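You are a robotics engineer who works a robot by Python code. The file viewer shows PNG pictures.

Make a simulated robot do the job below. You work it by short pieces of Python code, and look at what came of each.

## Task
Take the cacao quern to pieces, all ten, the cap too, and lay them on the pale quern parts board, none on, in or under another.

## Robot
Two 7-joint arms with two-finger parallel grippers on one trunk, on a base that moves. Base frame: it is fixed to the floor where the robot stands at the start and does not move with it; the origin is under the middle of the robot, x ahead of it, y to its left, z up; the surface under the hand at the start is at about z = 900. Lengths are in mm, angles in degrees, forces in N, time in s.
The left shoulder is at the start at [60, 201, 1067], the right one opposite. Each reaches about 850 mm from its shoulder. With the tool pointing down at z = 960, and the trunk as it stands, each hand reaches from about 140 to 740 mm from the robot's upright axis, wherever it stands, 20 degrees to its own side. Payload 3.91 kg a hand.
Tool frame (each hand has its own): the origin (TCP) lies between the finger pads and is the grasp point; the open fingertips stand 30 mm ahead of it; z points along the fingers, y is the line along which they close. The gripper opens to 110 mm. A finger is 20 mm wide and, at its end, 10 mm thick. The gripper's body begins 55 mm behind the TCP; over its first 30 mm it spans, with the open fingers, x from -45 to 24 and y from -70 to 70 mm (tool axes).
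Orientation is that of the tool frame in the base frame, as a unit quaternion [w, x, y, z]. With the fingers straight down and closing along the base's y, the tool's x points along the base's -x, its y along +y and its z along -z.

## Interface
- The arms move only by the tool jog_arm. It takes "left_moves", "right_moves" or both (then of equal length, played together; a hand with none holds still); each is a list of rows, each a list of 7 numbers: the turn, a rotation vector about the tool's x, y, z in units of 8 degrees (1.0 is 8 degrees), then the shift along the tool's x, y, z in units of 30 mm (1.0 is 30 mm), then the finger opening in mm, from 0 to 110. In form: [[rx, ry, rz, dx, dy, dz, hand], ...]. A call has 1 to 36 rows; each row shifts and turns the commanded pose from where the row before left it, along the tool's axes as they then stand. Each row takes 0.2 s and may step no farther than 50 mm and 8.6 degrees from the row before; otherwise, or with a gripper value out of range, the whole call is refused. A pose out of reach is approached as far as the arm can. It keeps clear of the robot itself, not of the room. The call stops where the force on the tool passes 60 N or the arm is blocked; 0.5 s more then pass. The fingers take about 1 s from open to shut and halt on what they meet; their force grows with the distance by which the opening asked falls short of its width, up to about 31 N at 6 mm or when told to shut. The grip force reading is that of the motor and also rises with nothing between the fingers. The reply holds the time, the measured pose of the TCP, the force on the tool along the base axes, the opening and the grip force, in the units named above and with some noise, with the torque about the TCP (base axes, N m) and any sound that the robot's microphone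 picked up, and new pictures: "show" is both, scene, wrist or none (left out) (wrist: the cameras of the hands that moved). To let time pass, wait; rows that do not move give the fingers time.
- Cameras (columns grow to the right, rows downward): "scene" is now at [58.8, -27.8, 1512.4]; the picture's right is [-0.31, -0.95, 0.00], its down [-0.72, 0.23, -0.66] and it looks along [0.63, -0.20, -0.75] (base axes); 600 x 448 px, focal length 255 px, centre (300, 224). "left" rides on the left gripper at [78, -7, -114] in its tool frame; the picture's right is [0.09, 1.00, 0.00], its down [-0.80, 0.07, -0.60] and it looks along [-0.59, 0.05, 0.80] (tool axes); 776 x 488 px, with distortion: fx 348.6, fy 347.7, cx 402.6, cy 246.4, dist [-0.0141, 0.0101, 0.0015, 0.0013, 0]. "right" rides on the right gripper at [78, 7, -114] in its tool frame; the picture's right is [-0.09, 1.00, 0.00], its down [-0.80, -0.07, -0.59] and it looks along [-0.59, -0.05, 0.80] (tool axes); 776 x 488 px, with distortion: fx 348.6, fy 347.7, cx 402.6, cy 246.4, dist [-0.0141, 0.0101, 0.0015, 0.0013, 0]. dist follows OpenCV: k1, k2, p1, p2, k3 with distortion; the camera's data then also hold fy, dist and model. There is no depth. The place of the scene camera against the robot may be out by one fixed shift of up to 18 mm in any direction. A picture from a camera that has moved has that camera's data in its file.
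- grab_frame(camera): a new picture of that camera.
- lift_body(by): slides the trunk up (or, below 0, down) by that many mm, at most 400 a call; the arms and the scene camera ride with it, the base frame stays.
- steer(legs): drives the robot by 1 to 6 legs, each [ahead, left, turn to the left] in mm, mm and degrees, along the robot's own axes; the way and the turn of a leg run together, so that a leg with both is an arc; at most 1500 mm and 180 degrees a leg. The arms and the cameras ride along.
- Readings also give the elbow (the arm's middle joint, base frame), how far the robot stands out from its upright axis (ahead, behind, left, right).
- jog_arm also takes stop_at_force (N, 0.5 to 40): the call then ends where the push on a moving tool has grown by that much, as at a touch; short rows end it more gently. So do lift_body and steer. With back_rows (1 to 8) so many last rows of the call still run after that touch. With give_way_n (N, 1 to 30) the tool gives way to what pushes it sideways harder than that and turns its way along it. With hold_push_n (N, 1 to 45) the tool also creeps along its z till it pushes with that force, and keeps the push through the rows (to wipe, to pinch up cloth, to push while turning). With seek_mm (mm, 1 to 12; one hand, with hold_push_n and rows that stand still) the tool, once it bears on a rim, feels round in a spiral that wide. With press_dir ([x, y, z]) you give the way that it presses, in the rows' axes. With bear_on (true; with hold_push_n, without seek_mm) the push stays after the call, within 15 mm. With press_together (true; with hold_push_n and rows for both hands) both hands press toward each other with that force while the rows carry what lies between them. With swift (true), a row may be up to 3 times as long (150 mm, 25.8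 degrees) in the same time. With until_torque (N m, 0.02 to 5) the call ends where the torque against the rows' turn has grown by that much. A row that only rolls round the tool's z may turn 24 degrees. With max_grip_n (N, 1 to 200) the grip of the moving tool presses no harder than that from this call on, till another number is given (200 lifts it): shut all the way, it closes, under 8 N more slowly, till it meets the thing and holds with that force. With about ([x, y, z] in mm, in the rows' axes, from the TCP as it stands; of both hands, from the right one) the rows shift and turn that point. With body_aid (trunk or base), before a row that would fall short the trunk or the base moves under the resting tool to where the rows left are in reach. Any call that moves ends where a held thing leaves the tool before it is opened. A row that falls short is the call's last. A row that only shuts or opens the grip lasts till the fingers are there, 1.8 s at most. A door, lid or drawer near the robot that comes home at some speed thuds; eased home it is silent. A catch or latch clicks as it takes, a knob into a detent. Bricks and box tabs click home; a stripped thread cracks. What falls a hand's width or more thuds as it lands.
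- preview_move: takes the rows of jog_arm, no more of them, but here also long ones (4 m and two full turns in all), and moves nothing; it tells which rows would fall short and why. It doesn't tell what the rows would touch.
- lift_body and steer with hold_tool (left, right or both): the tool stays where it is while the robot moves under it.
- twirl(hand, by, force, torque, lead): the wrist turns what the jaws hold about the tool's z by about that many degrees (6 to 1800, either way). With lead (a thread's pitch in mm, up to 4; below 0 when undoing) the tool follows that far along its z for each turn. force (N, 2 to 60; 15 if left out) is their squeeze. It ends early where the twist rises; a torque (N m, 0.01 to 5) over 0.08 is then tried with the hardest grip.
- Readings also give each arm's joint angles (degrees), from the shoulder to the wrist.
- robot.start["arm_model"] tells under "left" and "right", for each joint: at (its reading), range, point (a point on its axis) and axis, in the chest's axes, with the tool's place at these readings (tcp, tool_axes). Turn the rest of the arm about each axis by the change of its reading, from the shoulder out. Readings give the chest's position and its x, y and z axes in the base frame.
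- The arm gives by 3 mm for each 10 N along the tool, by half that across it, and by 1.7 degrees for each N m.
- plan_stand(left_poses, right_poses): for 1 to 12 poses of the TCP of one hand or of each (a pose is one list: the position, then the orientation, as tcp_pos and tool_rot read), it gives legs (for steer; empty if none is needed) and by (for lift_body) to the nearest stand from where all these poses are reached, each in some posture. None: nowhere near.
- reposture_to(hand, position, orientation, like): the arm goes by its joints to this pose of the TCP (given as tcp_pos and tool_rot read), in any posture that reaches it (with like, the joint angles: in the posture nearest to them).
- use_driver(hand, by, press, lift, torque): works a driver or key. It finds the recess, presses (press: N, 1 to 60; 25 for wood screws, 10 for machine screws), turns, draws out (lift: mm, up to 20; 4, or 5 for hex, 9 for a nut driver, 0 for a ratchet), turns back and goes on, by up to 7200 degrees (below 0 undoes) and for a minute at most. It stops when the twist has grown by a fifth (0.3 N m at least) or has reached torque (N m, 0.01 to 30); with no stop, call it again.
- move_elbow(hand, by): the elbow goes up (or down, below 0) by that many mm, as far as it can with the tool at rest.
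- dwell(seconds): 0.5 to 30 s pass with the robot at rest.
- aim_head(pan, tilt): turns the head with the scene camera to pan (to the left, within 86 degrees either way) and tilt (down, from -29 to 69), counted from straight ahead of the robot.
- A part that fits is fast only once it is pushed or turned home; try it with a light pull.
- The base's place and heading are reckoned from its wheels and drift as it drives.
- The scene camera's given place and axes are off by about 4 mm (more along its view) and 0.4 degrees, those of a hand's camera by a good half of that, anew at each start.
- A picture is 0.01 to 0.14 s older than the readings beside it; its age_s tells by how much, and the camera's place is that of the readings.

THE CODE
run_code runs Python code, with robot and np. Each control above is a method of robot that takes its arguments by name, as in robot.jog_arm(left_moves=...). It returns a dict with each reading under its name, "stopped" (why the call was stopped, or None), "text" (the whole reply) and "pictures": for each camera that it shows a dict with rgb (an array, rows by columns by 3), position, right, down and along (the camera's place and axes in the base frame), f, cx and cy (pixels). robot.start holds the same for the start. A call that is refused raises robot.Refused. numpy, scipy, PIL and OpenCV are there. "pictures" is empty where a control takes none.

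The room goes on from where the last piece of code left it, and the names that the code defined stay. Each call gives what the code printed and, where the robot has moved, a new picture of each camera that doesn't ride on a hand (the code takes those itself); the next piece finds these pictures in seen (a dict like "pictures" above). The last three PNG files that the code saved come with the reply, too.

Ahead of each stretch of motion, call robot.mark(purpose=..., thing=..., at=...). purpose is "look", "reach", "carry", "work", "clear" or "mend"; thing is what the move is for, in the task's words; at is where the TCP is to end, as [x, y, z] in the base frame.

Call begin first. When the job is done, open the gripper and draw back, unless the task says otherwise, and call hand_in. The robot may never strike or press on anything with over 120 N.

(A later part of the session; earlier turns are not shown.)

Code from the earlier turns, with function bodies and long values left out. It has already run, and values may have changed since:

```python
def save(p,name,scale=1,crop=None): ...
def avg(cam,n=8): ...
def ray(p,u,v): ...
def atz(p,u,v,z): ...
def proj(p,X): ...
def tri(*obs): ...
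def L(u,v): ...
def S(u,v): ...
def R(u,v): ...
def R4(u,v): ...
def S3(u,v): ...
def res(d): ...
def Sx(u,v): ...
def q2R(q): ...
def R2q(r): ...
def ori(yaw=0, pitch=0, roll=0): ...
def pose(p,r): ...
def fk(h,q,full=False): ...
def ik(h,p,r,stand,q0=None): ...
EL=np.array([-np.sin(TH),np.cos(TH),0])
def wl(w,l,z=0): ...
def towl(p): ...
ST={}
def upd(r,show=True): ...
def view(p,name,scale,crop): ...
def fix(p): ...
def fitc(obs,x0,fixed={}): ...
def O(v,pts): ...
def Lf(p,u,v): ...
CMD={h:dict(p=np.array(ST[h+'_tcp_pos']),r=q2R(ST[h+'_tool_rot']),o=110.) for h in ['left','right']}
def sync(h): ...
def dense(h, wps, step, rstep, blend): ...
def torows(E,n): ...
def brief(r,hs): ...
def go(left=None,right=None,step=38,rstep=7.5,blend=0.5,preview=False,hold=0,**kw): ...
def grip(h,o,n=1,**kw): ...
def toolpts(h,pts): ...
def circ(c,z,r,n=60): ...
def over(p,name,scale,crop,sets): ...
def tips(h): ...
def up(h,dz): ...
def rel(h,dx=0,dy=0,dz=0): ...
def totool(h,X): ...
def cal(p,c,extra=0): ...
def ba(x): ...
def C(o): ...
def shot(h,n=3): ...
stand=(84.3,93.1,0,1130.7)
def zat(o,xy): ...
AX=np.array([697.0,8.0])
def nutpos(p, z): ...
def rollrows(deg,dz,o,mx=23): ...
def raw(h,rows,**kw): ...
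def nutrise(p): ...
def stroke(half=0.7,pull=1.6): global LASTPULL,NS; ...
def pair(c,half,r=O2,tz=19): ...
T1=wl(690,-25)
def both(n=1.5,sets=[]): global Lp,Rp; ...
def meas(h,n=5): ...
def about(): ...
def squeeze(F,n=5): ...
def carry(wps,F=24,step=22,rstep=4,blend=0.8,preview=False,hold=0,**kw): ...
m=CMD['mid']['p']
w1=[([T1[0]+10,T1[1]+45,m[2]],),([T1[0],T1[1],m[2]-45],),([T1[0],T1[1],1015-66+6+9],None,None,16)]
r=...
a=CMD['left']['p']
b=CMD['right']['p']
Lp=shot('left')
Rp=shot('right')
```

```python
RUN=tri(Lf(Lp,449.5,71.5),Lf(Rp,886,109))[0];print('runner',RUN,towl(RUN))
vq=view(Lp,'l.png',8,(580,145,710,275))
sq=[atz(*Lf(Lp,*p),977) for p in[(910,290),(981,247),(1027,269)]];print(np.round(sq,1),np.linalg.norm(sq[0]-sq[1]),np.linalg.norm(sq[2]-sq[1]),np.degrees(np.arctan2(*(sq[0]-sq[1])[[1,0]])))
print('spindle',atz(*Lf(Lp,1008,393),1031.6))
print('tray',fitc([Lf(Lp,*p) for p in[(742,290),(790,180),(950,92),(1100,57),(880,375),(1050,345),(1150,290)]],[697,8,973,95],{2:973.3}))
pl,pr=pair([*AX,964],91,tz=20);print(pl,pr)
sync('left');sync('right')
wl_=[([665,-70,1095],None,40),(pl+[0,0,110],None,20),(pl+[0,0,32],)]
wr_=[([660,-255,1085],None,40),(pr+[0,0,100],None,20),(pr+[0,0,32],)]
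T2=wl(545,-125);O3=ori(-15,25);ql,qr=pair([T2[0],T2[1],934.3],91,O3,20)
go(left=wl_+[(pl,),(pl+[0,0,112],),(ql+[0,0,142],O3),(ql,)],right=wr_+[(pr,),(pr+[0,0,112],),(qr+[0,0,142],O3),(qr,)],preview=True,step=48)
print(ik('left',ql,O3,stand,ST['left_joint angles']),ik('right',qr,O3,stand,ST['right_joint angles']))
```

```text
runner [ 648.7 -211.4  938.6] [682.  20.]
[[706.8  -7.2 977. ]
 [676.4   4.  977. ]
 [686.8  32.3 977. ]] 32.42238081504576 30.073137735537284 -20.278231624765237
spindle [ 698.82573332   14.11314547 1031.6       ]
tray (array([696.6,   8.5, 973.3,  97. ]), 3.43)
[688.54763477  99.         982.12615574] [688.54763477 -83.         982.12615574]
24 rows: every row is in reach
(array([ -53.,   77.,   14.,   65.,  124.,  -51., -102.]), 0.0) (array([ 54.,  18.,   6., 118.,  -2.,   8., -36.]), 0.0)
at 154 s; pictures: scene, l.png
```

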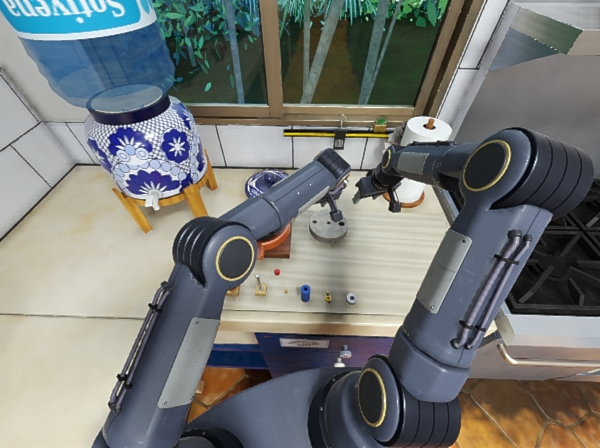

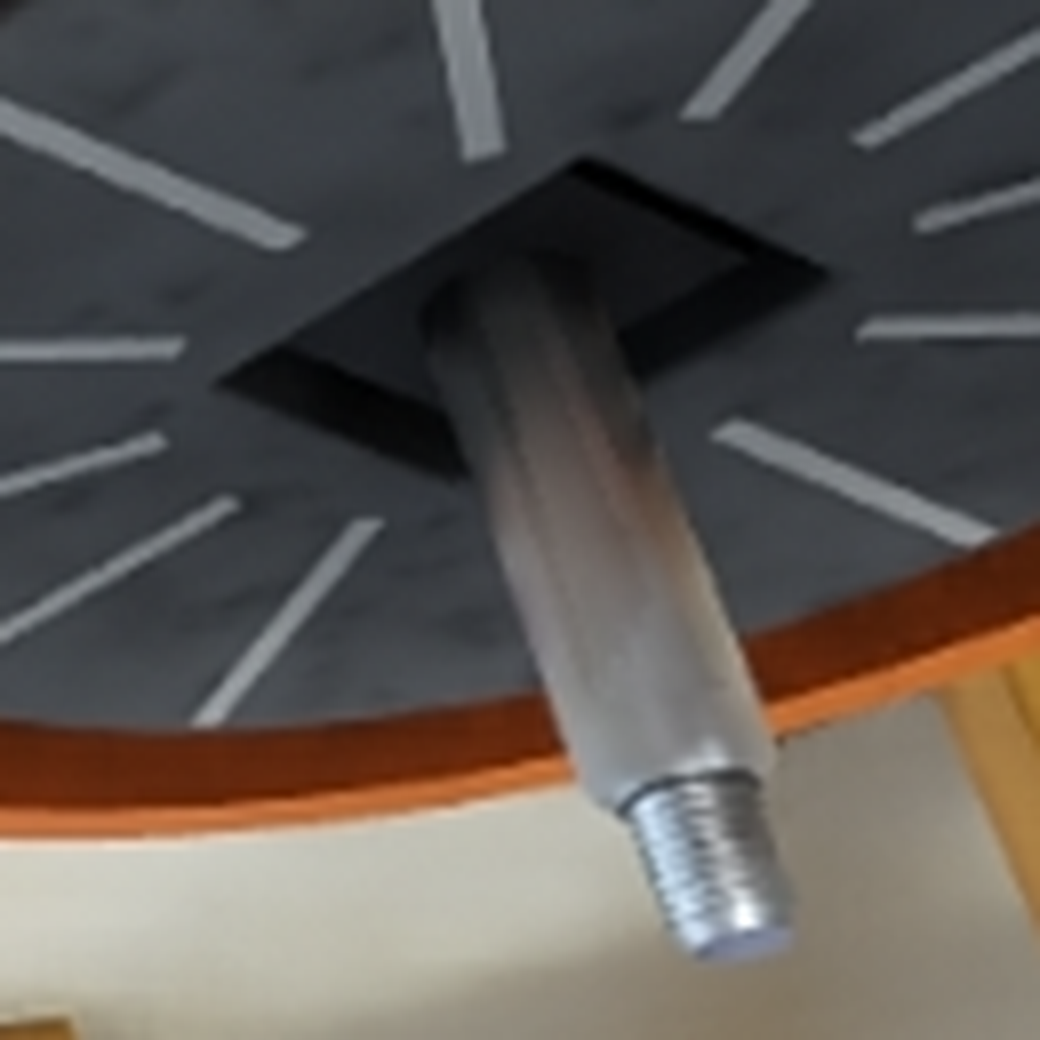

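```python
O2=ori(0,13);O3=ori(-15,13)
pl,pr=pair([*AX,963.5],91,O2,20);ql,qr=pair([T2[0],T2[1],933.8],91,O3,20)
wl_=[([665,-70,1095],ori(0,22),40),(pl+[0,0,112],O2,20),(pl+[0,0,32],)]
wr_=[([660,-255,1085],ori(0,22),40),(pr+[0,0,105],O2,20),(pr+[0,0,32],)]
go(left=wl_+[(pl,),(pl+[0,0,112],),(ql+[0,0,120],O3),(ql,)],right=wr_+[(pr,),(pr+[0,0,112],),(qr+[0,0,120],O3),(qr,)],preview=True,step=48)
robot.mark(purpose='reach',thing='tray of the quern',at=[float(x) for x in pr])
go(left=wl_,right=wr_,step=32)
def foot(h):
    o=ST[h+'_opening']/2+0.7;p=toolpts(h,[[x,y,30] for x in(-10,10) for y in(-o-10,-o,o,o+10)]);p[:,2]=973.3;return p
Lp=shot('left');Rp=shot('right')
over(Lp,'l.png',4,(280,60,520,260),[foot('left')]);over(Rp,'r.png',4,(280,60,520,260),[foot('right')])
```

```text
23 rows: every row is in reach
t 157.0 stopped: None ["left joints allow a turn about the tool's z of: [40.0, -320.0]", "right joints allow a turn about the tool's z of: [200.0, -210.0]"]
  left [691.9, 98.7, 1014.0] ypr [ 0.1 12.9 -0. ] F [0.9, -0.6, 0.8] T [0.02, 0.01, 0.03] open 18.8 grip 0.0 q [-15.9, 57.6, 13.3, 66.8, 138.5, -58.6, -136.6] chestz 1131.1
  right [691.5, -80.8, 1015.3] ypr [ 0.3 12.9  0.1] F [0.4, -0.7, -1.8] T [0.01, -0.02, 0.01] open 19.1 grip 0.1 q [-12.8, 45.8, -10.8, 77.0, -17.7, 47.6, 14.2] chestz 1131.1
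at 157 s; pictures: scene, l.png, r.png
```

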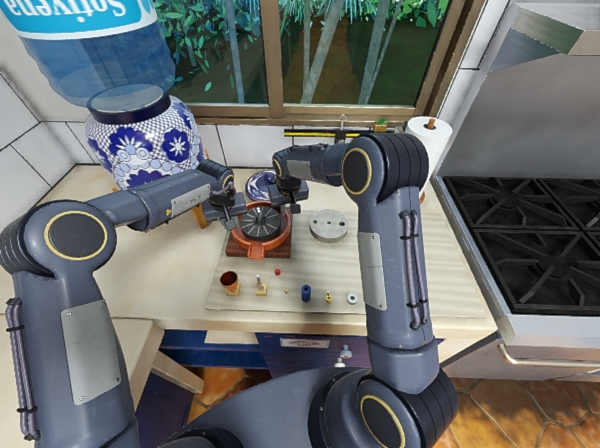

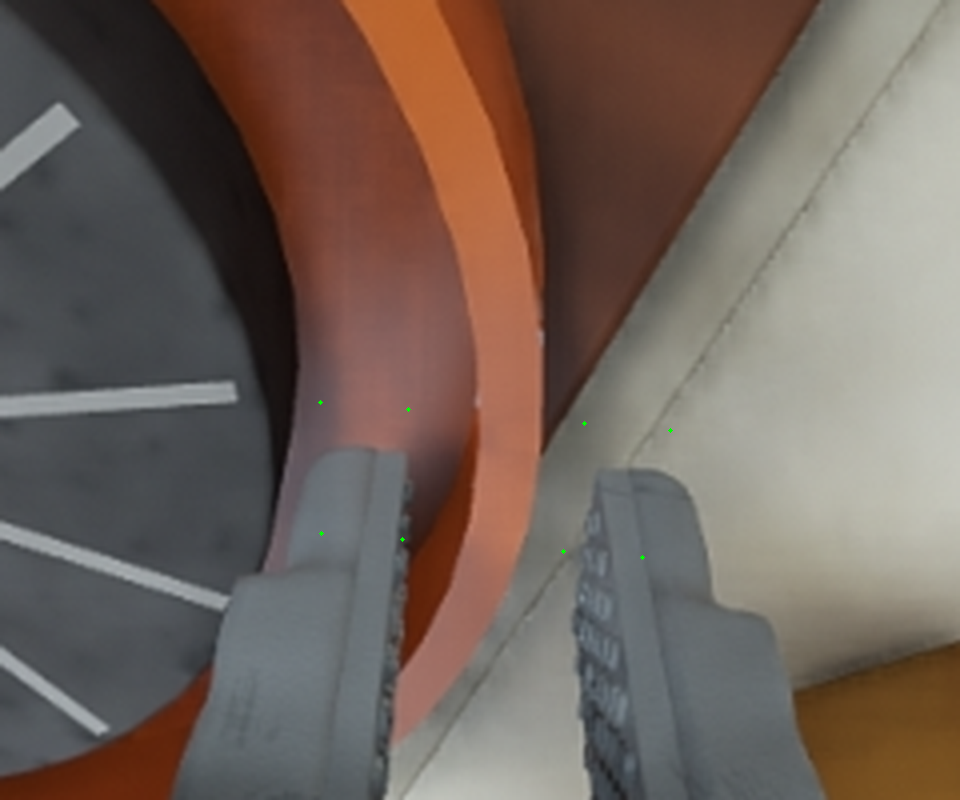

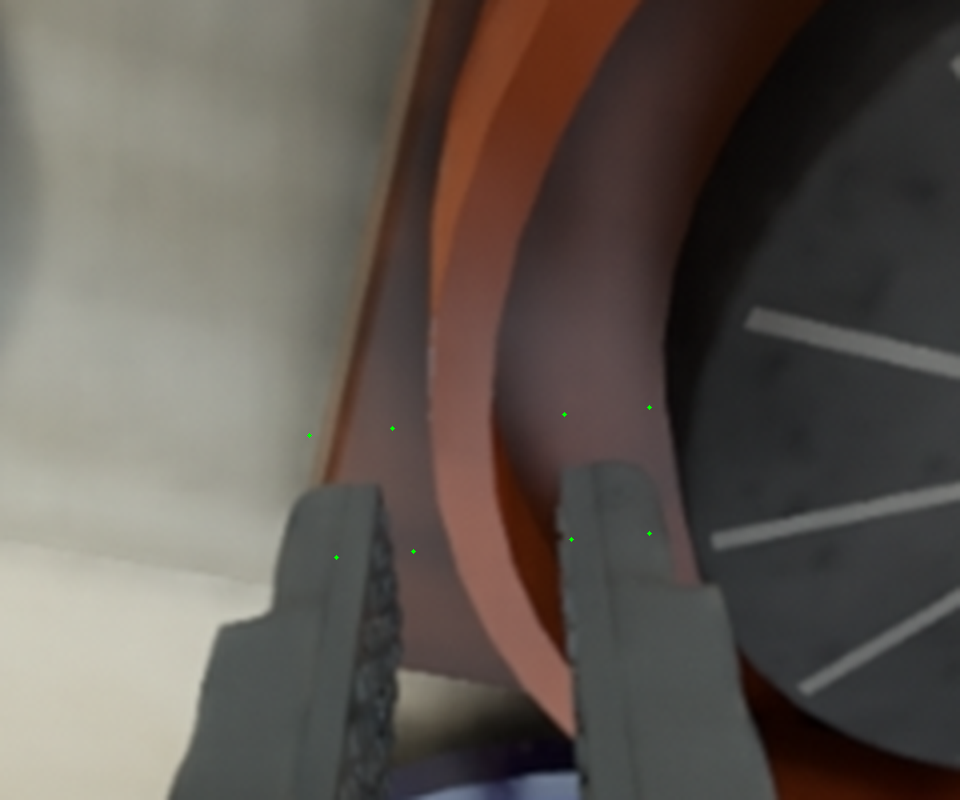

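```python
go(left=[(up('left',-31)+[0.5,1.3,0],)],right=[(up('right',-32)+[0.8,-1.7,0],)],step=14)
z=[[0]*7]
r=upd(robot.jog_arm(left_moves=z,right_moves=z,max_grip_n=200),False);brief(r,['left','right'])
for h in['left','right']: sync(h);CMD[h]['o']=0.
CMD['mid']=dict(p=(CMD['left']['p']+CMD['right']['p'])/2,r=O2,o=0.);M0=CMD['mid']['p'].copy();print(M0)
if 5<r['left_opening']<11 and 5<r['right_opening']<11:
    robot.mark(purpose='carry',thing='tray with the lower stone of the quern',at=[float(x) for x in qr])
    carry([(M0+[0,0,22],)],F=0,step=6,blend=0.5)
both(1.5)
```

```text
t 158.3 stopped: None ["left joints allow a turn about the tool's z of: [40.0, -320.0]", "right joints allow a turn about the tool's z of: [200.0, -210.0]"]
  left [693.4, 99.4, 983.2] ypr [ 0.1 12.9 -0. ] F [-0.5, 0.0, 0.7] T [0.0, 0.01, -0.03] open 18.8 grip 0.1 q [-15.8, 59.9, 11.3, 67.7, 138.4, -54.8, -136.0] chestz 1130.6
  right [692.8, -82.2, 983.5] ypr [ 0.5 12.9  0.1] F [-0.2, 0.7, -0.9] T [0.01, -0.02, 0.02] open 19.1 grip 0.1 q [-11.6, 48.5, -11.1, 78.1, -17.9, 43.4, 14.4] chestz 1130.6
t 159.2 stopped: None ["left joints allow a turn about the tool's z of: [40.0, -320.0]", "right joints allow a turn about the tool's z of: [200.0, -210.0]"]
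  left [695.3, 99.9, 983.6] ypr [ 0.9 13.1 -0.1] F [5.0, -2.1, 0.6] T [0.03, -0.04, 0.46] open 5.2 grip 30.6 q [-16.0, 60.1, 11.1, 67.3, 138.5, -55.0, -135.3] chestz 1130.6
  right [692.8, -81.7, 984.3] ypr [ 0.9 12.7  0.1] F [-3.3, 1.5, 0.8] T [0.06, 0.05, 0.35] open 5.5 grip 30.6 q [-11.5, 48.5, -10.8, 78.0, -18.0, 43.6, 13.7] chestz 1130.6
[694.05   9.1  983.95]
t 160.7 stopped: None ["left joints allow a turn about the tool's z of: [40.0, -320.0]", "right joints allow a turn about the tool's z of: [200.0, -210.0]"]
  left [693.1, 99.6, 1002.8] ypr [ 0.7 13.1  0. ] F [2.9, -3.3, -7.1] T [0.04, -0.13, 0.36] open 5.1 grip 31.2 q [-16.2, 58.5, 12.1, 66.9, 138.7, -57.3, -135.8] chestz 1130.2
  right [691.7, -82.2, 1001.9] ypr [ 0.8 12.7  0. ] F [-2.2, 3.5, -6.7] T [0.03, 0.09, 0.28] open 5.5 grip 31.0 q [-12.2, 46.6, -10.8, 77.9, -17.8, 45.8, 13.7] chestz 1130.2
  mid [ 692.4    8.7 1002.4] sumF [  0.7   0.2 -13.8]
at 161 s; pictures: scene, l.png, r.png
```

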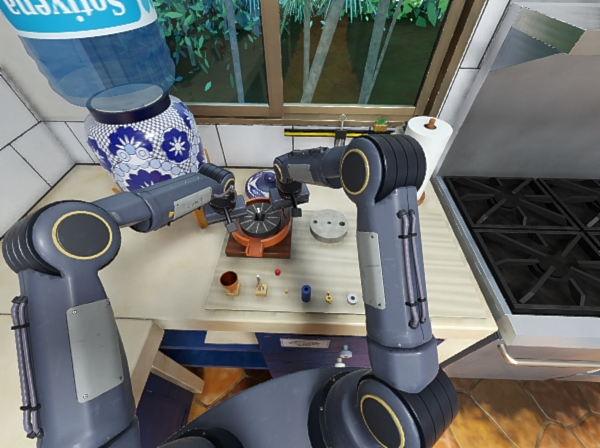

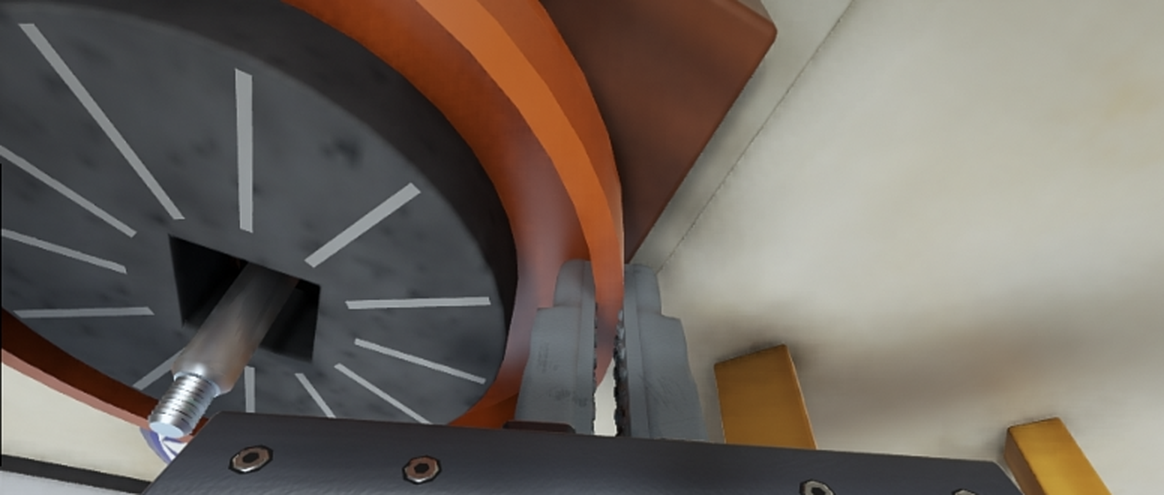

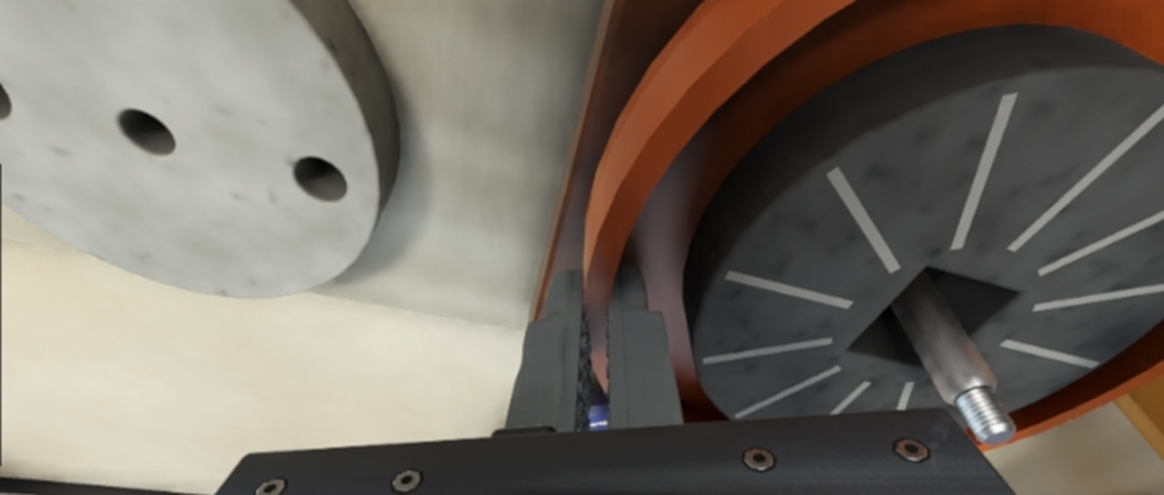

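```python
r=carry([(M0+[0,0,110],)],F=0,step=11,blend=0.8)
both(1.5)
O3=ori(-8,13);M2=np.r_[T2[:2]-[4,0],M0[2]-29.5]
w2=[([612,-128,M0[2]+110],ori(-3,13)),([M2[0]+12,M2[1]+14,1022],O3),(M2+[0,0,13],None,None,10)]
carry(w2,F=0,step=14,preview=True)
```

```text
t 163.6 stopped: None ["left joints allow a turn about the tool's z of: [30.0, -320.0]", "right joints allow a turn about the tool's z of: [200.0, -200.0]"]
  left [694.7, 99.2, 1089.9] ypr [ 0.9 13.   0. ] F [6.2, -3.0, -7.5] T [-0.01, -0.08, 0.51] open 5.1 grip 30.8 q [-18.4, 53.2, 14.6, 60.8, 141.5, -68.7, -139.4] chestz 1130.7
  right [691.9, -84.9, 1089.8] ypr [ 1.  12.7  0.1] F [-5.0, 2.2, -5.6] T [-0.04, 0.1, 0.46] open 5.5 grip 31.1 q [-14.8, 40.3, -10.1, 72.1, -17.0, 58.5, 12.1] chestz 1130.7
  mid [ 693.3    7.1 1089.8] sumF [  1.2  -0.8 -13.1]
Traceback (most recent call last):
  File "code52", line 6, in <module>
    carry(w2,F=0,step=14,preview=True)
    ~~~~~^^^^^^^^^^^^^^^^^^^^^^^^^^^^^
  File "code45", line 7, in carry
    print(n,robot.preview_move(**A)['text']);return
            ~~~~~~~~~~~~~~~~~~^^^^^
Refused: the rows must be a list of 1 to 36 entries
at 164 s; pictures: scene, l.png, r.png
```

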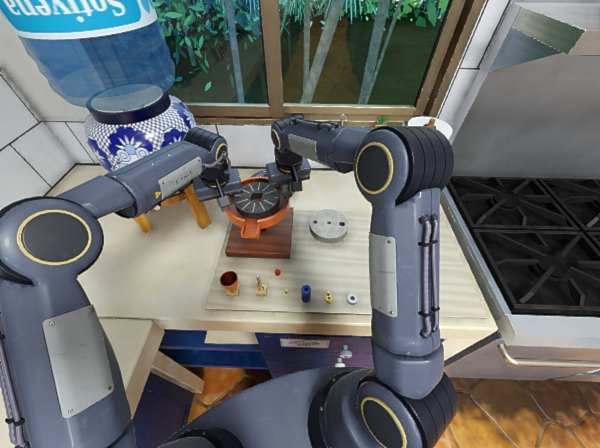

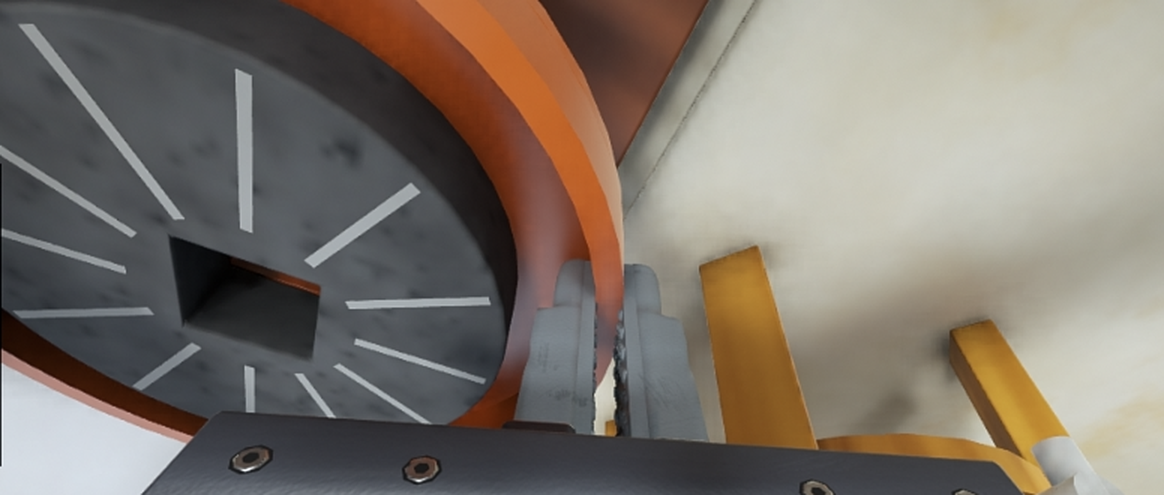

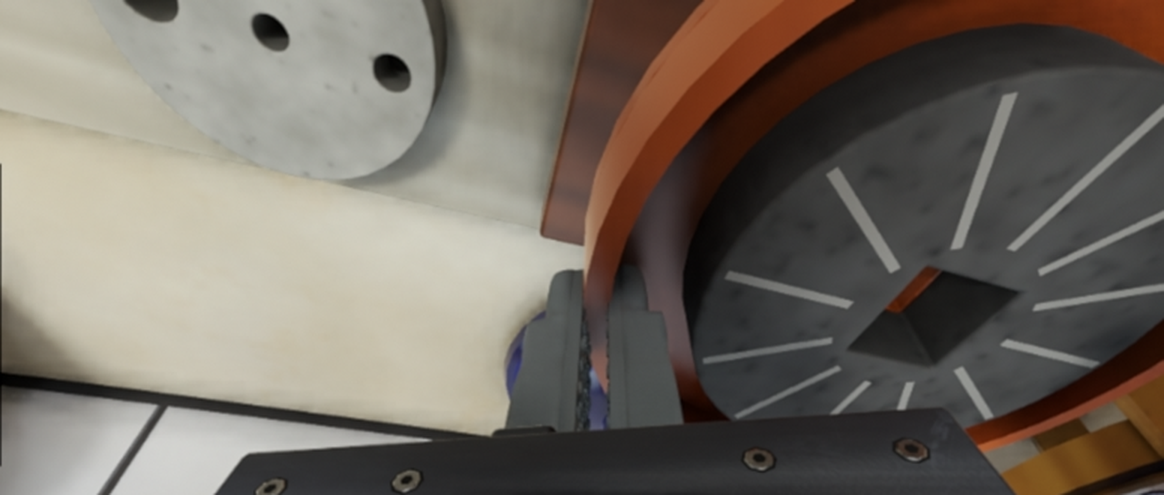

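```python
w2=[([612,-128,M0[2]+110],),([M2[0]+12,M2[1]+14,1020],),(M2+[0,0,14],None,None,12)]
E=dense('mid',w2,15,4,0.8);n=int(np.ceil((len(E)-1)/20));rows=torows(E,n)
t=robot.preview_move(left_moves=rows,right_moves=rows)['text'];print(n,t)
if 'every row is in reach' in t:
    r=carry(w2,F=0,step=15)
Lp=shot('left');Rp=shot('right');save(Lp,'l.png',1.5);save(Rp,'r.png',1.5)
```

```text
34 every row is in reach
t 170.8 stopped: None ["left joints allow a turn about the tool's z of: [80.0, -280.0]", "right joints allow a turn about the tool's z of: [260.0, -170.0]"]
  left [468.2, -213.4, 963.0] ypr [ 0.9 12.7 -0.2] F [4.0, -3.3, -6.2] T [-0.01, 0.08, 0.43] open 5.1 grip 30.4 q [-54.1, 78.6, 13.4, 55.0, 140.7, -63.9, -100.3] chestz 1132.0
  right [464.4, -393.4, 963.6] ypr [ 0.7 13.1  0.2] F [-3.3, 3.3, -7.0] T [-0.01, -0.03, 0.41] open 5.5 grip 31.3 q [33.1, 21.9, -12.2, 104.9, -0.4, 30.4, -46.4] chestz 1132.0
  mid [ 466.3 -303.4  963.3] sumF [  0.7   0.  -13.2]
at 171 s; pictures: scene, l.png, r.png
```

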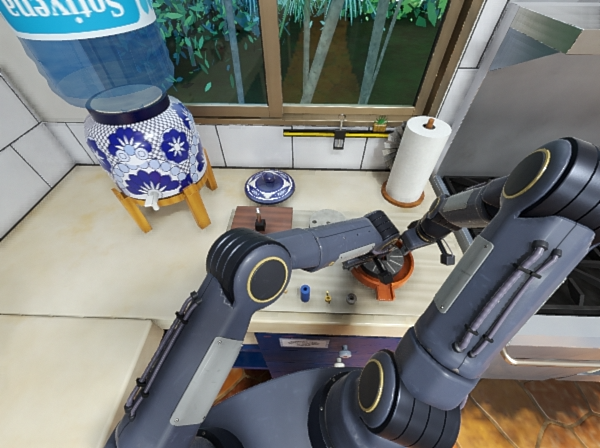

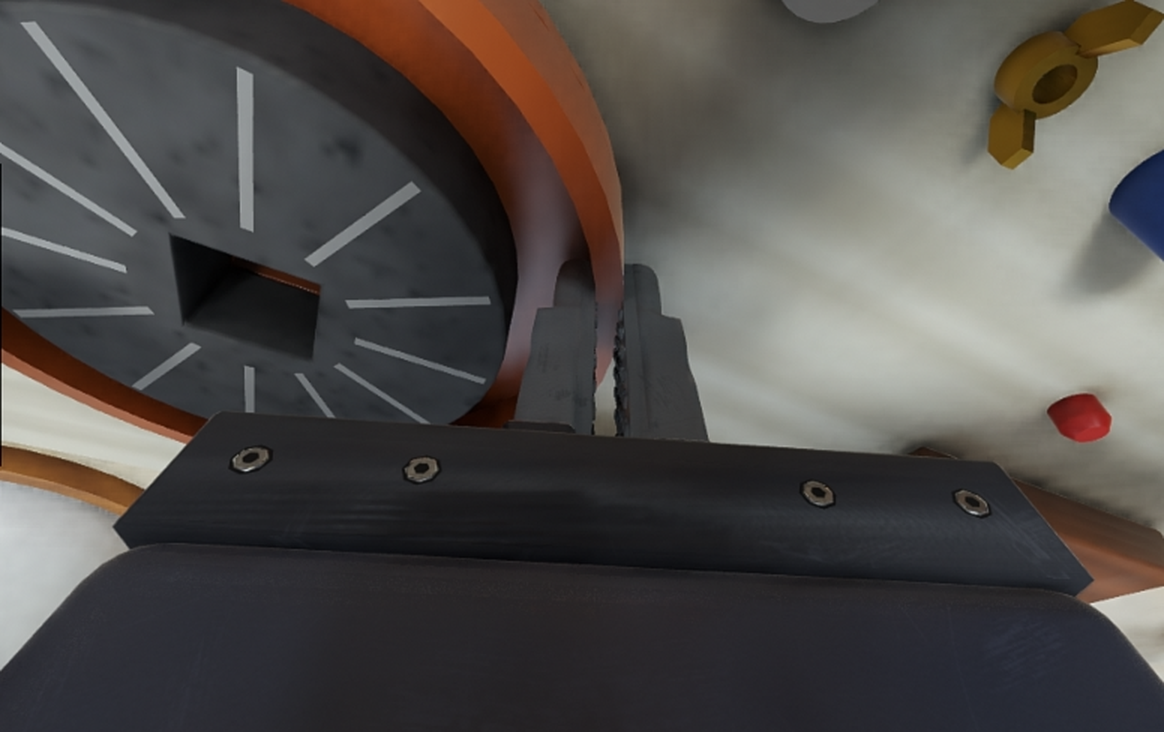

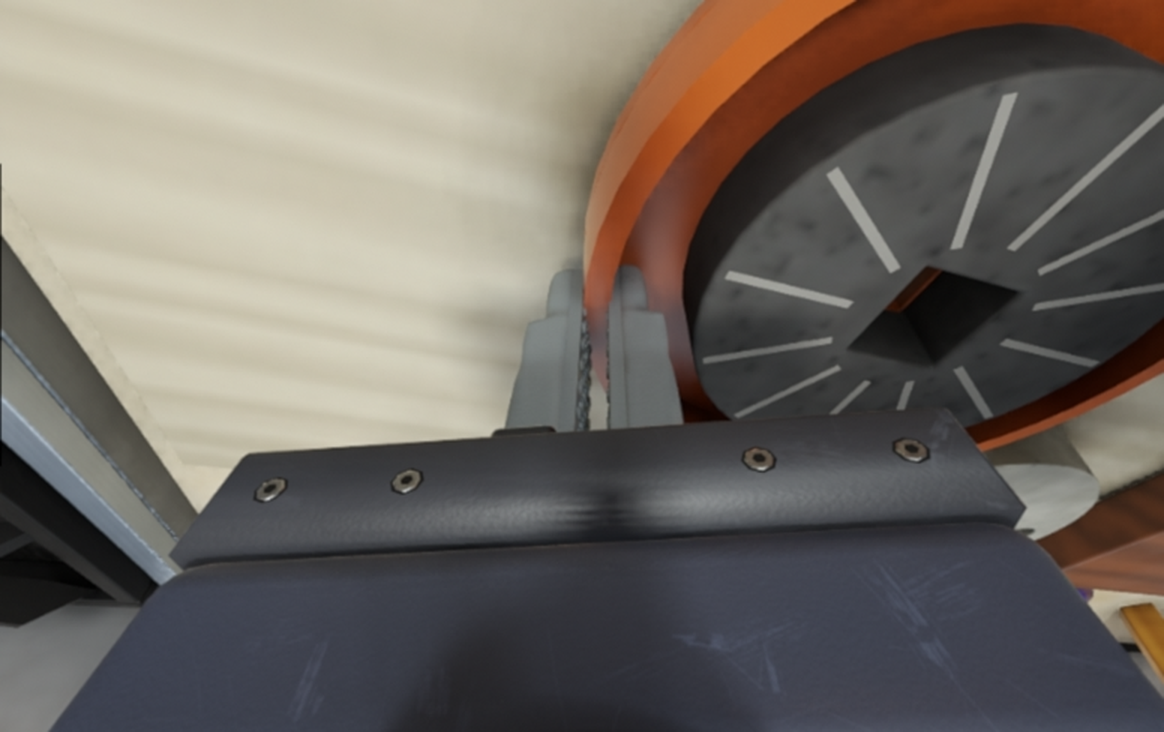

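```python
r=carry([(M2+[0,0,0.3],)],F=0,step=3.5,blend=0.5)
if r['left_ft_force'][2]+r['right_ft_force'][2]>-6:
    robot.mark(purpose='clear',thing='tray of the quern',at=[468,-213,1010])
    z=[[0]*6+[20]]
    r=upd(robot.jog_arm(left_moves=z,right_moves=z),False);brief(r,['left','right'])
    for h in['left','right']: sync(h);CMD[h]['o']=20.
    TC=(CMD['left']['p']+CMD['right']['p'])[:2]/2+(AX-M0[:2]);print('tray centre',TC,towl(TC))
    G=np.r_[TC,0]-40*EL
    robot.mark(purpose='reach',thing='lower stone of the quern',at=[float(G[0]),float(G[1]),951])
    a=CMD['left']['p'];b=CMD['right']['p']
    wl_=[(a+[0,0,55],None,None,18),([480,-100,1110],),([500,230,1200],ori(0,13),60)]
    wr_=[(b+[0,0,55],None,None,18),(b+[0,0,62],ori(-8,8),50,2),(G+[0,0,1010],ori(-20,0),58,9),(G+[0,0,990],None,None,10)]
    go(left=wl_,right=wr_,preview=True)
    go(left=wl_,right=wr_)
    Rp=shot('right');Lp=shot('left')
    def foot(h,z):
        o=ST[h+'_opening']/2+0.7;p=toolpts(h,[[x,y,30] for x in(-10,10) for y in(-o-10,-o,o,o+10)]);p[:,2]=z;return p
    vg=over(Rp,'r.png',3,(240,40,620,290),[foot('right',947.5)]);save(Lp,'l.png',1.5)
```

```text
t 172.2 stopped: None ["left joints allow a turn about the tool's z of: [80.0, -280.0]", "right joints allow a turn about the tool's z of: [270.0, -170.0]"]
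  left [468.3, -210.8, 950.9] ypr [ 0.9 12.7 -0.1] F [5.7, -3.9, -5.9] T [-0.03, 0.28, 0.42] open 5.1 grip 30.8 q [-53.9, 79.6, 13.3, 55.3, 140.2, -62.8, -99.6] chestz 1132.2
  right [465.2, -393.9, 950.7] ypr [ 0.8 13.   0.3] F [-5.2, 3.8, -3.4] T [0.02, -0.18, 0.43] open 5.5 grip 31.1 q [33.9, 23.5, -11.9, 105.1, 0.0, 28.6, -47.1] chestz 1132.2
  mid [ 466.8 -302.4  950.8] sumF [ 0.5 -0.1 -9.3]
at 172 s; pictures: scene
```

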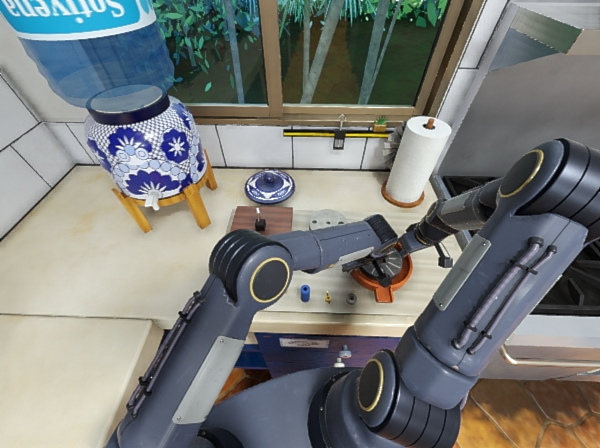

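```python
r=carry([(M2+[0,0,-3.0],)],F=0,step=2,blend=0)
def foot(h,z):
    o=ST[h+'_opening']/2+0.7;p=toolpts(h,[[x,y,30] for x in(-10,10) for y in(-o-10,-o,o,o+10)]);p[:,2]=z;return p
if r['left_ft_force'][2]+r['right_ft_force'][2]>-6:
    robot.mark(purpose='clear',thing='tray of the quern',at=[468,-213,1010])
    z=[[0]*6+[20]]
    r=upd(robot.jog_arm(left_moves=z,right_moves=z),False);brief(r,['left','right'])
    for h in['left','right']: sync(h);CMD[h]['o']=20.
    TC=(CMD['left']['p']+CMD['right']['p'])[:2]/2+(AX-M0[:2]);print('tray centre',TC,towl(TC))
    G=np.r_[TC,0]-40*EL
    robot.mark(purpose='reach',thing='lower stone of the quern',at=[float(G[0]),float(G[1]),951])
    a=CMD['left']['p'];b=CMD['right']['p']
    wl_=[(a+[0,0,55],None,None,18),([480,-100,1110],),([500,230,1200],ori(0,13),60)]
    wr_=[(b+[0,0,55],None,None,18),(b+[0,0,62],ori(-8,8),50,2),(G+[0,0,1010],ori(-20,0),58,9),(G+[0,0,990],None,None,10)]
    go(left=wl_,right=wr_,preview=True)
    go(left=wl_,right=wr_)
    Rp=shot('right');Lp=shot('left')
    vg=over(Rp,'r.png',3,(240,40,620,290),[foot('right',946)]);save(Lp,'l.png',1.5)
```

```text
t 172.8 stopped: None ["left joints allow a turn about the tool's z of: [80.0, -280.0]", "right joints allow a turn about the tool's z of: [270.0, -170.0]"]
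  left [468.3, -210.7, 950.9] ypr [ 0.9 12.7 -0.2] F [5.1, -2.7, 4.0] T [0.1, 0.11, 0.44] open 5.1 grip 30.7 q [-53.9, 79.9, 13.4, 54.9, 140.1, -62.9, -99.8] chestz 1131.7
  right [465.2, -393.9, 950.7] ypr [ 0.8 13.   0.3] F [-5.4, 4.3, 3.8] T [-0.01, 0.41, 0.3] open 5.5 grip 30.9 q [34.0, 23.8, -11.8, 104.8, 0.1, 28.7, -47.2] chestz 1131.7
  mid [ 466.8 -302.3  950.8] sumF [-0.3  1.6  7.8]
t 175.1 stopped: None ["left joints allow a turn about the tool's z of: [80.0, -280.0]", "right joints allow a turn about the tool's z of: [270.0, -170.0]"]
  left [467.1, -211.9, 951.2] ypr [ 0.1 13.1 -0. ] F [-0.2, -0.7, 0.2] T [-0.02, -0.03, -0.01] open 20.5 grip 0.1 q [-53.8, 79.5, 13.5, 55.8, 139.7, -62.4, -100.0] chestz 1131.9
  right [465.5, -393.9, 950.6] ypr [ 1.  12.7  0.2] F [0.7, 0.4, -0.5] T [-0.02, 0.02, -0.01] open 20.5 grip 0.0 q [33.9, 23.7, -11.8, 104.8, -0.1, 28.9, -47.2] chestz 1131.9
tray centre [ 469.25 -304.  ] [ 544. -127.]
19 rows: every row is in reach
t 179.7 stopped: None ["left joints allow a turn about the tool's z of: [30.0, -320.0]", "right joints allow a turn about the tool's z of: [240.0, -180.0]"]
  left [501.3, 231.1, 1199.5] ypr [-0.1 12.9  0.2] F [0.4, 1.3, 0.2] T [0.01, -0.03, 0.01] open 59.5 grip 0.1 q [-11.8, 9.1, 16.3, 100.7, 151.9, -70.4, -145.1] chestz 1131.4
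  right [457.1, -343.9, 989.4] ypr [-21.    0.5  -0. ] F [0.1, -0.6, 0.0] T [0.01, 0.04, 0.0] open 57.4 grip 0.0 q [14.6, 20.7, -21.8, 105.4, -12.7, 43.9, -5.3] chestz 1131.4
at 180 s; pictures: scene, r.png, l.png
```

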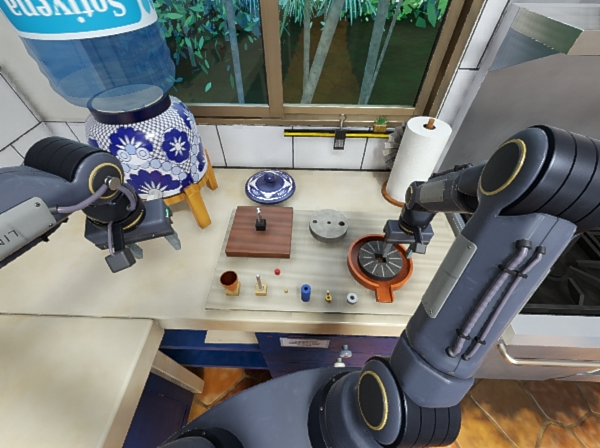

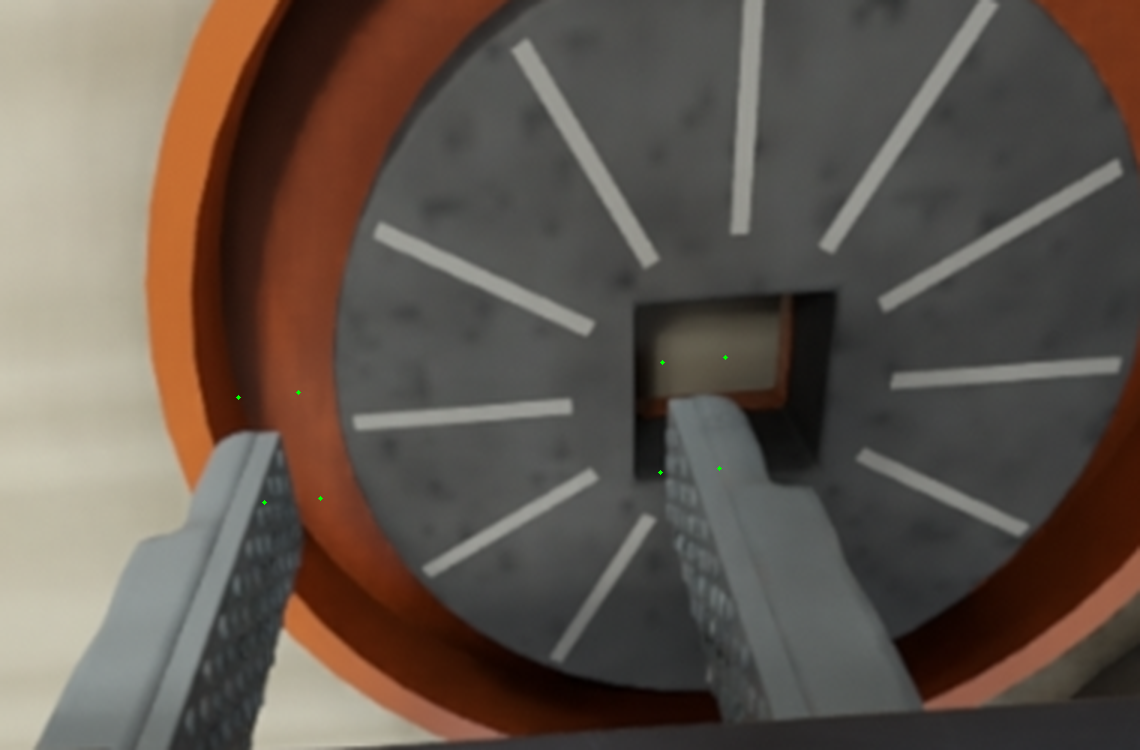

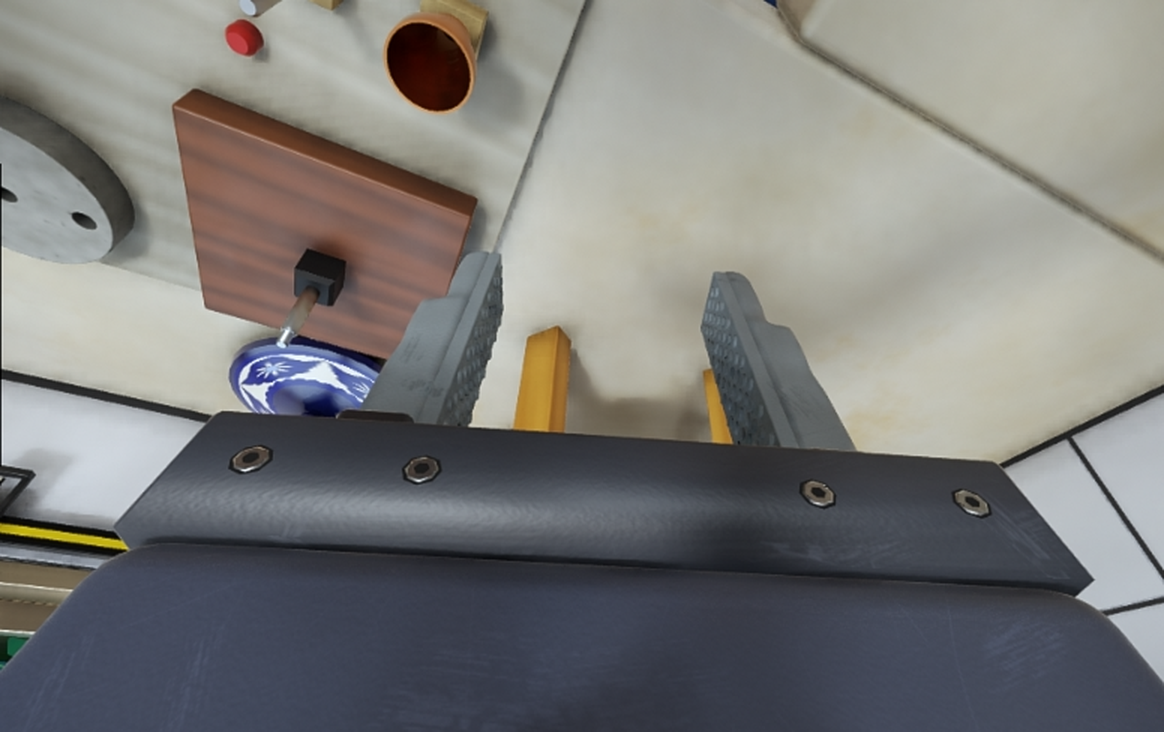

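```python
c,e=fitc(O(vg,[(335,370),(370,195),(450,70),(520,5),(380,545),(520,660),(700,689),(900,635),(1100,455),(1135,160),(1070,30)]),[469,-304,945,64.3],{3:64.3});print(c,e)
sq=np.array([atz(*vg(*p),c[2]) for p in[(634,305),(838,289),(818,464),(635,480)]]);print([totool('right',s) for s in sq])
ZS=944.5
hc=np.mean([atz(*vg(*p),ZS) for p in[(634,305),(838,289),(818,464),(635,480)]],0);print(hc)
yaw=np.degrees(np.arctan2(*((sq[3]-sq[0]+sq[2]-sq[1])[[1,0]])));print(yaw)
OG=ori(yaw,0);G=hc+OG.apply([0,-39.9+0.6,0]);G[2]=ZS+5
sync('right')
go(right=[(G+[0,0,32],OG,None,6),(G,)],step=12)
r=grip('right',0)
R40=shot('right');save(R40,'a.png',3,(240,40,700,290))
T3=wl(683,-265)
if 44<r['right_opening']<51:
    robot.mark(purpose='carry',thing='lower stone of the quern',at=[float(x) for x in T3-40*EL+[0,0,945]])
    go(right=[(up('right',16),)],step=5,hold=2)
Rp=shot('right');save(Rp,'r.png',3,(240,40,700,290))
```

```text
[ 467.7 -305.1  946.7   64.3] 0.65
[array([20.1, 24.9, 42.5]), array([20. , 55.9, 42.5]), array([-10.2,  55.9,  42.8]), array([-10.7,  25. ,  42.8])]
[ 468.55511864 -304.50851131  944.5       ]
-20.877848468457664
t 181.4 stopped: None ["right joints allow a turn about the tool's z of: [240.0, -190.0]"]
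  right [455.2, -339.8, 950.2] ypr [-20.9  -0.    0. ] F [0.2, 0.3, 0.6] T [-0.04, 0.02, -0.01] open 57.4 grip 0.1 q [16.8, 25.8, -21.4, 106.7, -11.7, 37.7, -5.8] chestz 1131.4
t 182.7 stopped: None ["right joints allow a turn about the tool's z of: [240.0, -190.0]"]
  right [455.2, -340.1, 950.1] ypr [-20.9  -0.1  -0. ] F [-2.4, -0.1, 4.2] T [-0.71, 0.23, -0.08] open 49.1 grip 31.3 q [16.7, 25.9, -21.4, 106.7, -11.8, 37.8, -5.8] chestz 1131.3
t 184.4 stopped: None ["right joints allow a turn about the tool's z of: [240.0, -190.0]"]
  right [454.9, -341.2, 966.3] ypr [-20.9  -0.3  -0.1] F [0.7, -0.5, -7.6] T [-0.28, 0.1, 0.01] open 49.1 grip 31.2 q [15.8, 23.8, -21.6, 106.2, -12.2, 40.6, -5.5] chestz 1131.3
at 184 s; pictures: scene, a.png, r.png
```

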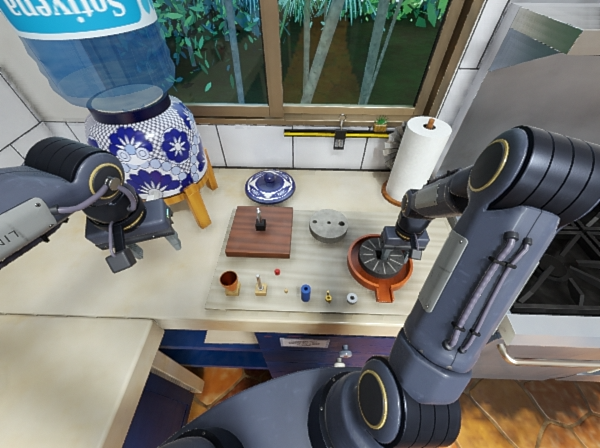

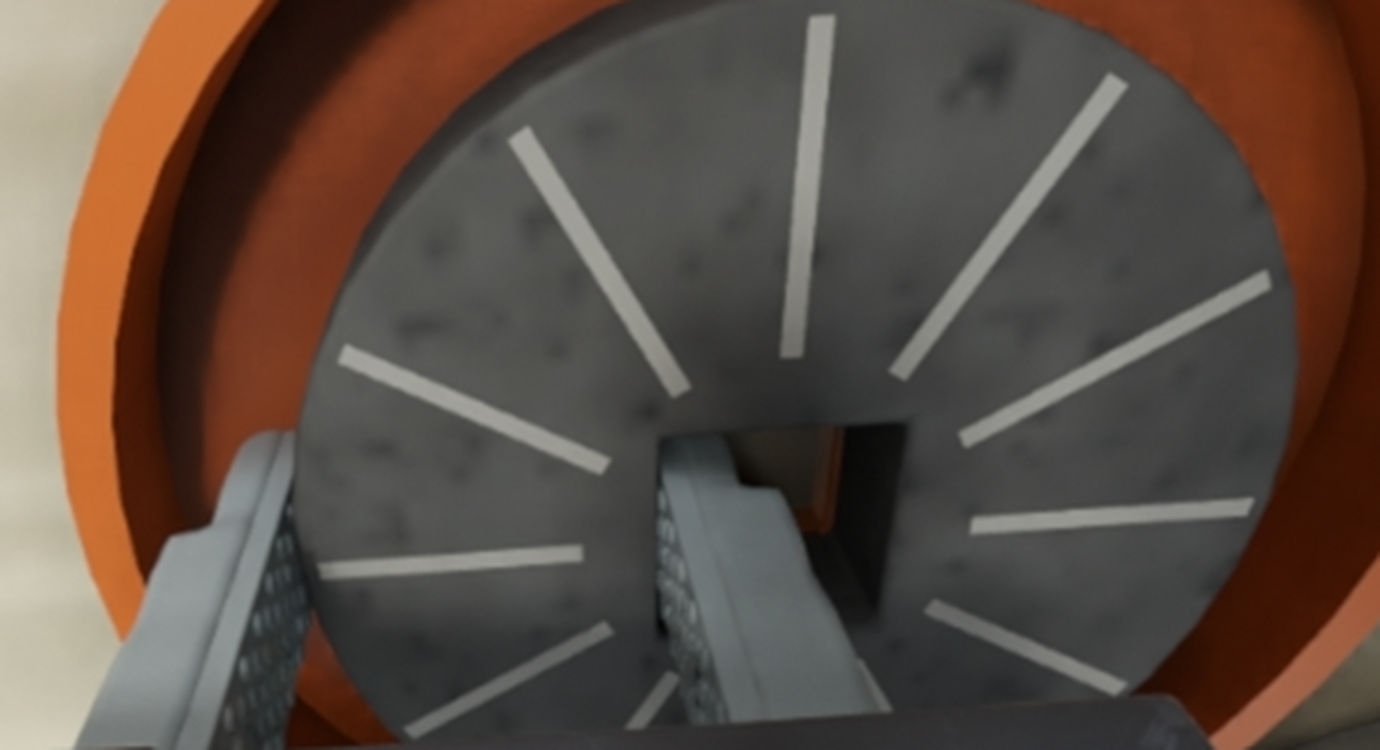

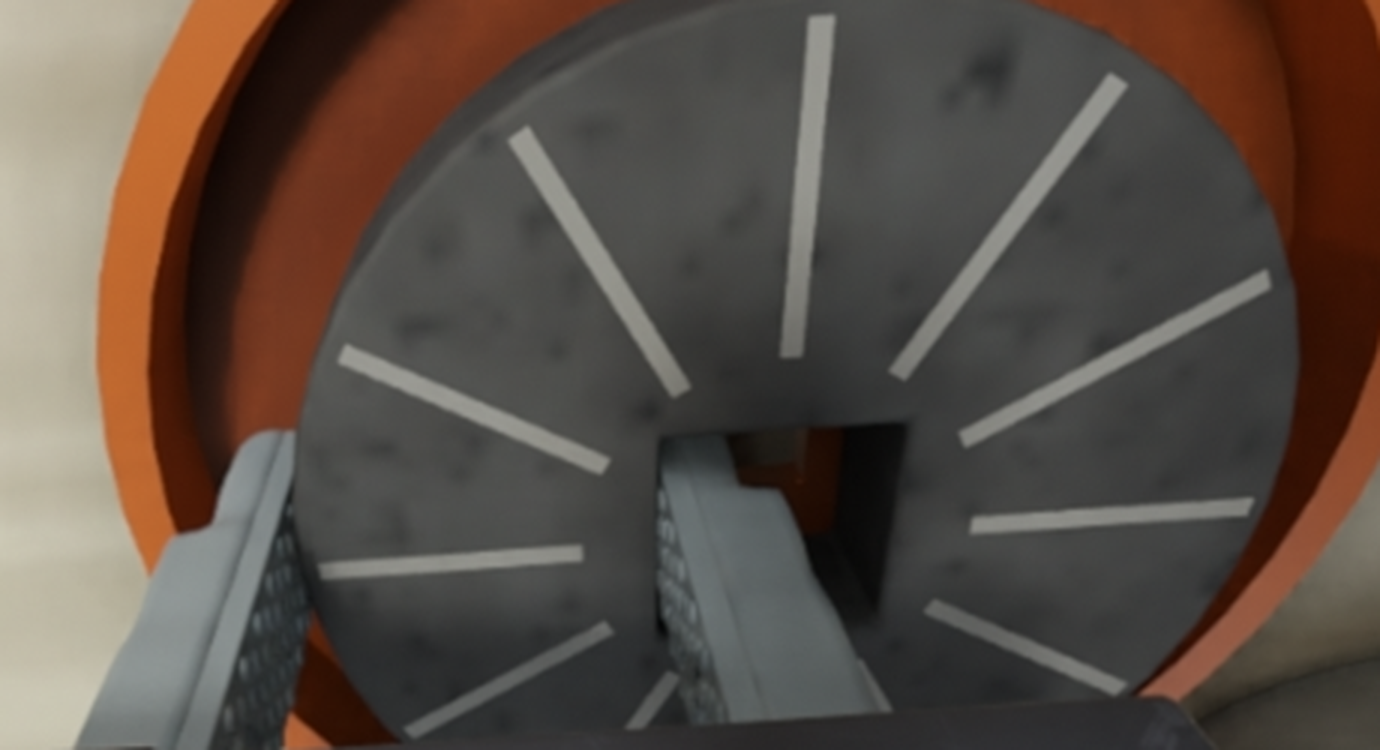

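```python
Q=T3-40*EL
w=[(up('right',27),None,None,10),(Q+[0,0,990],),(Q+[0,0,951],None,None,10)]
go(right=w,step=17,blend=0.7,preview=True)
go(right=w,step=17,blend=0.7)
r=go(right=[(up('right',-14),)],step=2.5,blend=0,stop_at_force=8)
Rp=shot('right');save(Rp,'r.png',1.5)
```

```text
21 rows: every row is in reach
t 189.4 stopped: None ["right joints allow a turn about the tool's z of: [220.0, -160.0]"]
  right [540.5, -517.3, 951.7] ypr [-20.9  -0.3  -0.1] F [0.7, 0.2, -7.7] T [-0.3, 0.13, 0.0] open 49.1 grip 30.7 q [35.0, 46.4, -17.2, 57.6, -1.9, 62.8, -23.9] chestz 1131.2
t 191.4 stopped: stopped in row 6 (right hand): the force on the tool changed by as much as was asked; the commanded pose now lies on the row's line, as far along as the tool got ["right joints allow a turn about the tool's z of: [220.0, -160.0]", "stopped in row 6 (right hand): the force on the tool changed by as much as was asked; the commanded pose now lies on the row's line, as far along as the tool got"]
  right [541.0, -517.0, 942.7] ypr [-20.9  -0.2  -0. ] F [-1.4, 0.7, -4.4] T [-0.28, 0.0, -0.01] open 49.1 grip 31.4 q [35.4, 47.4, -17.1, 57.6, -1.7, 61.8, -24.0] chestz 1131.2
at 191 s; pictures: scene, r.png
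```

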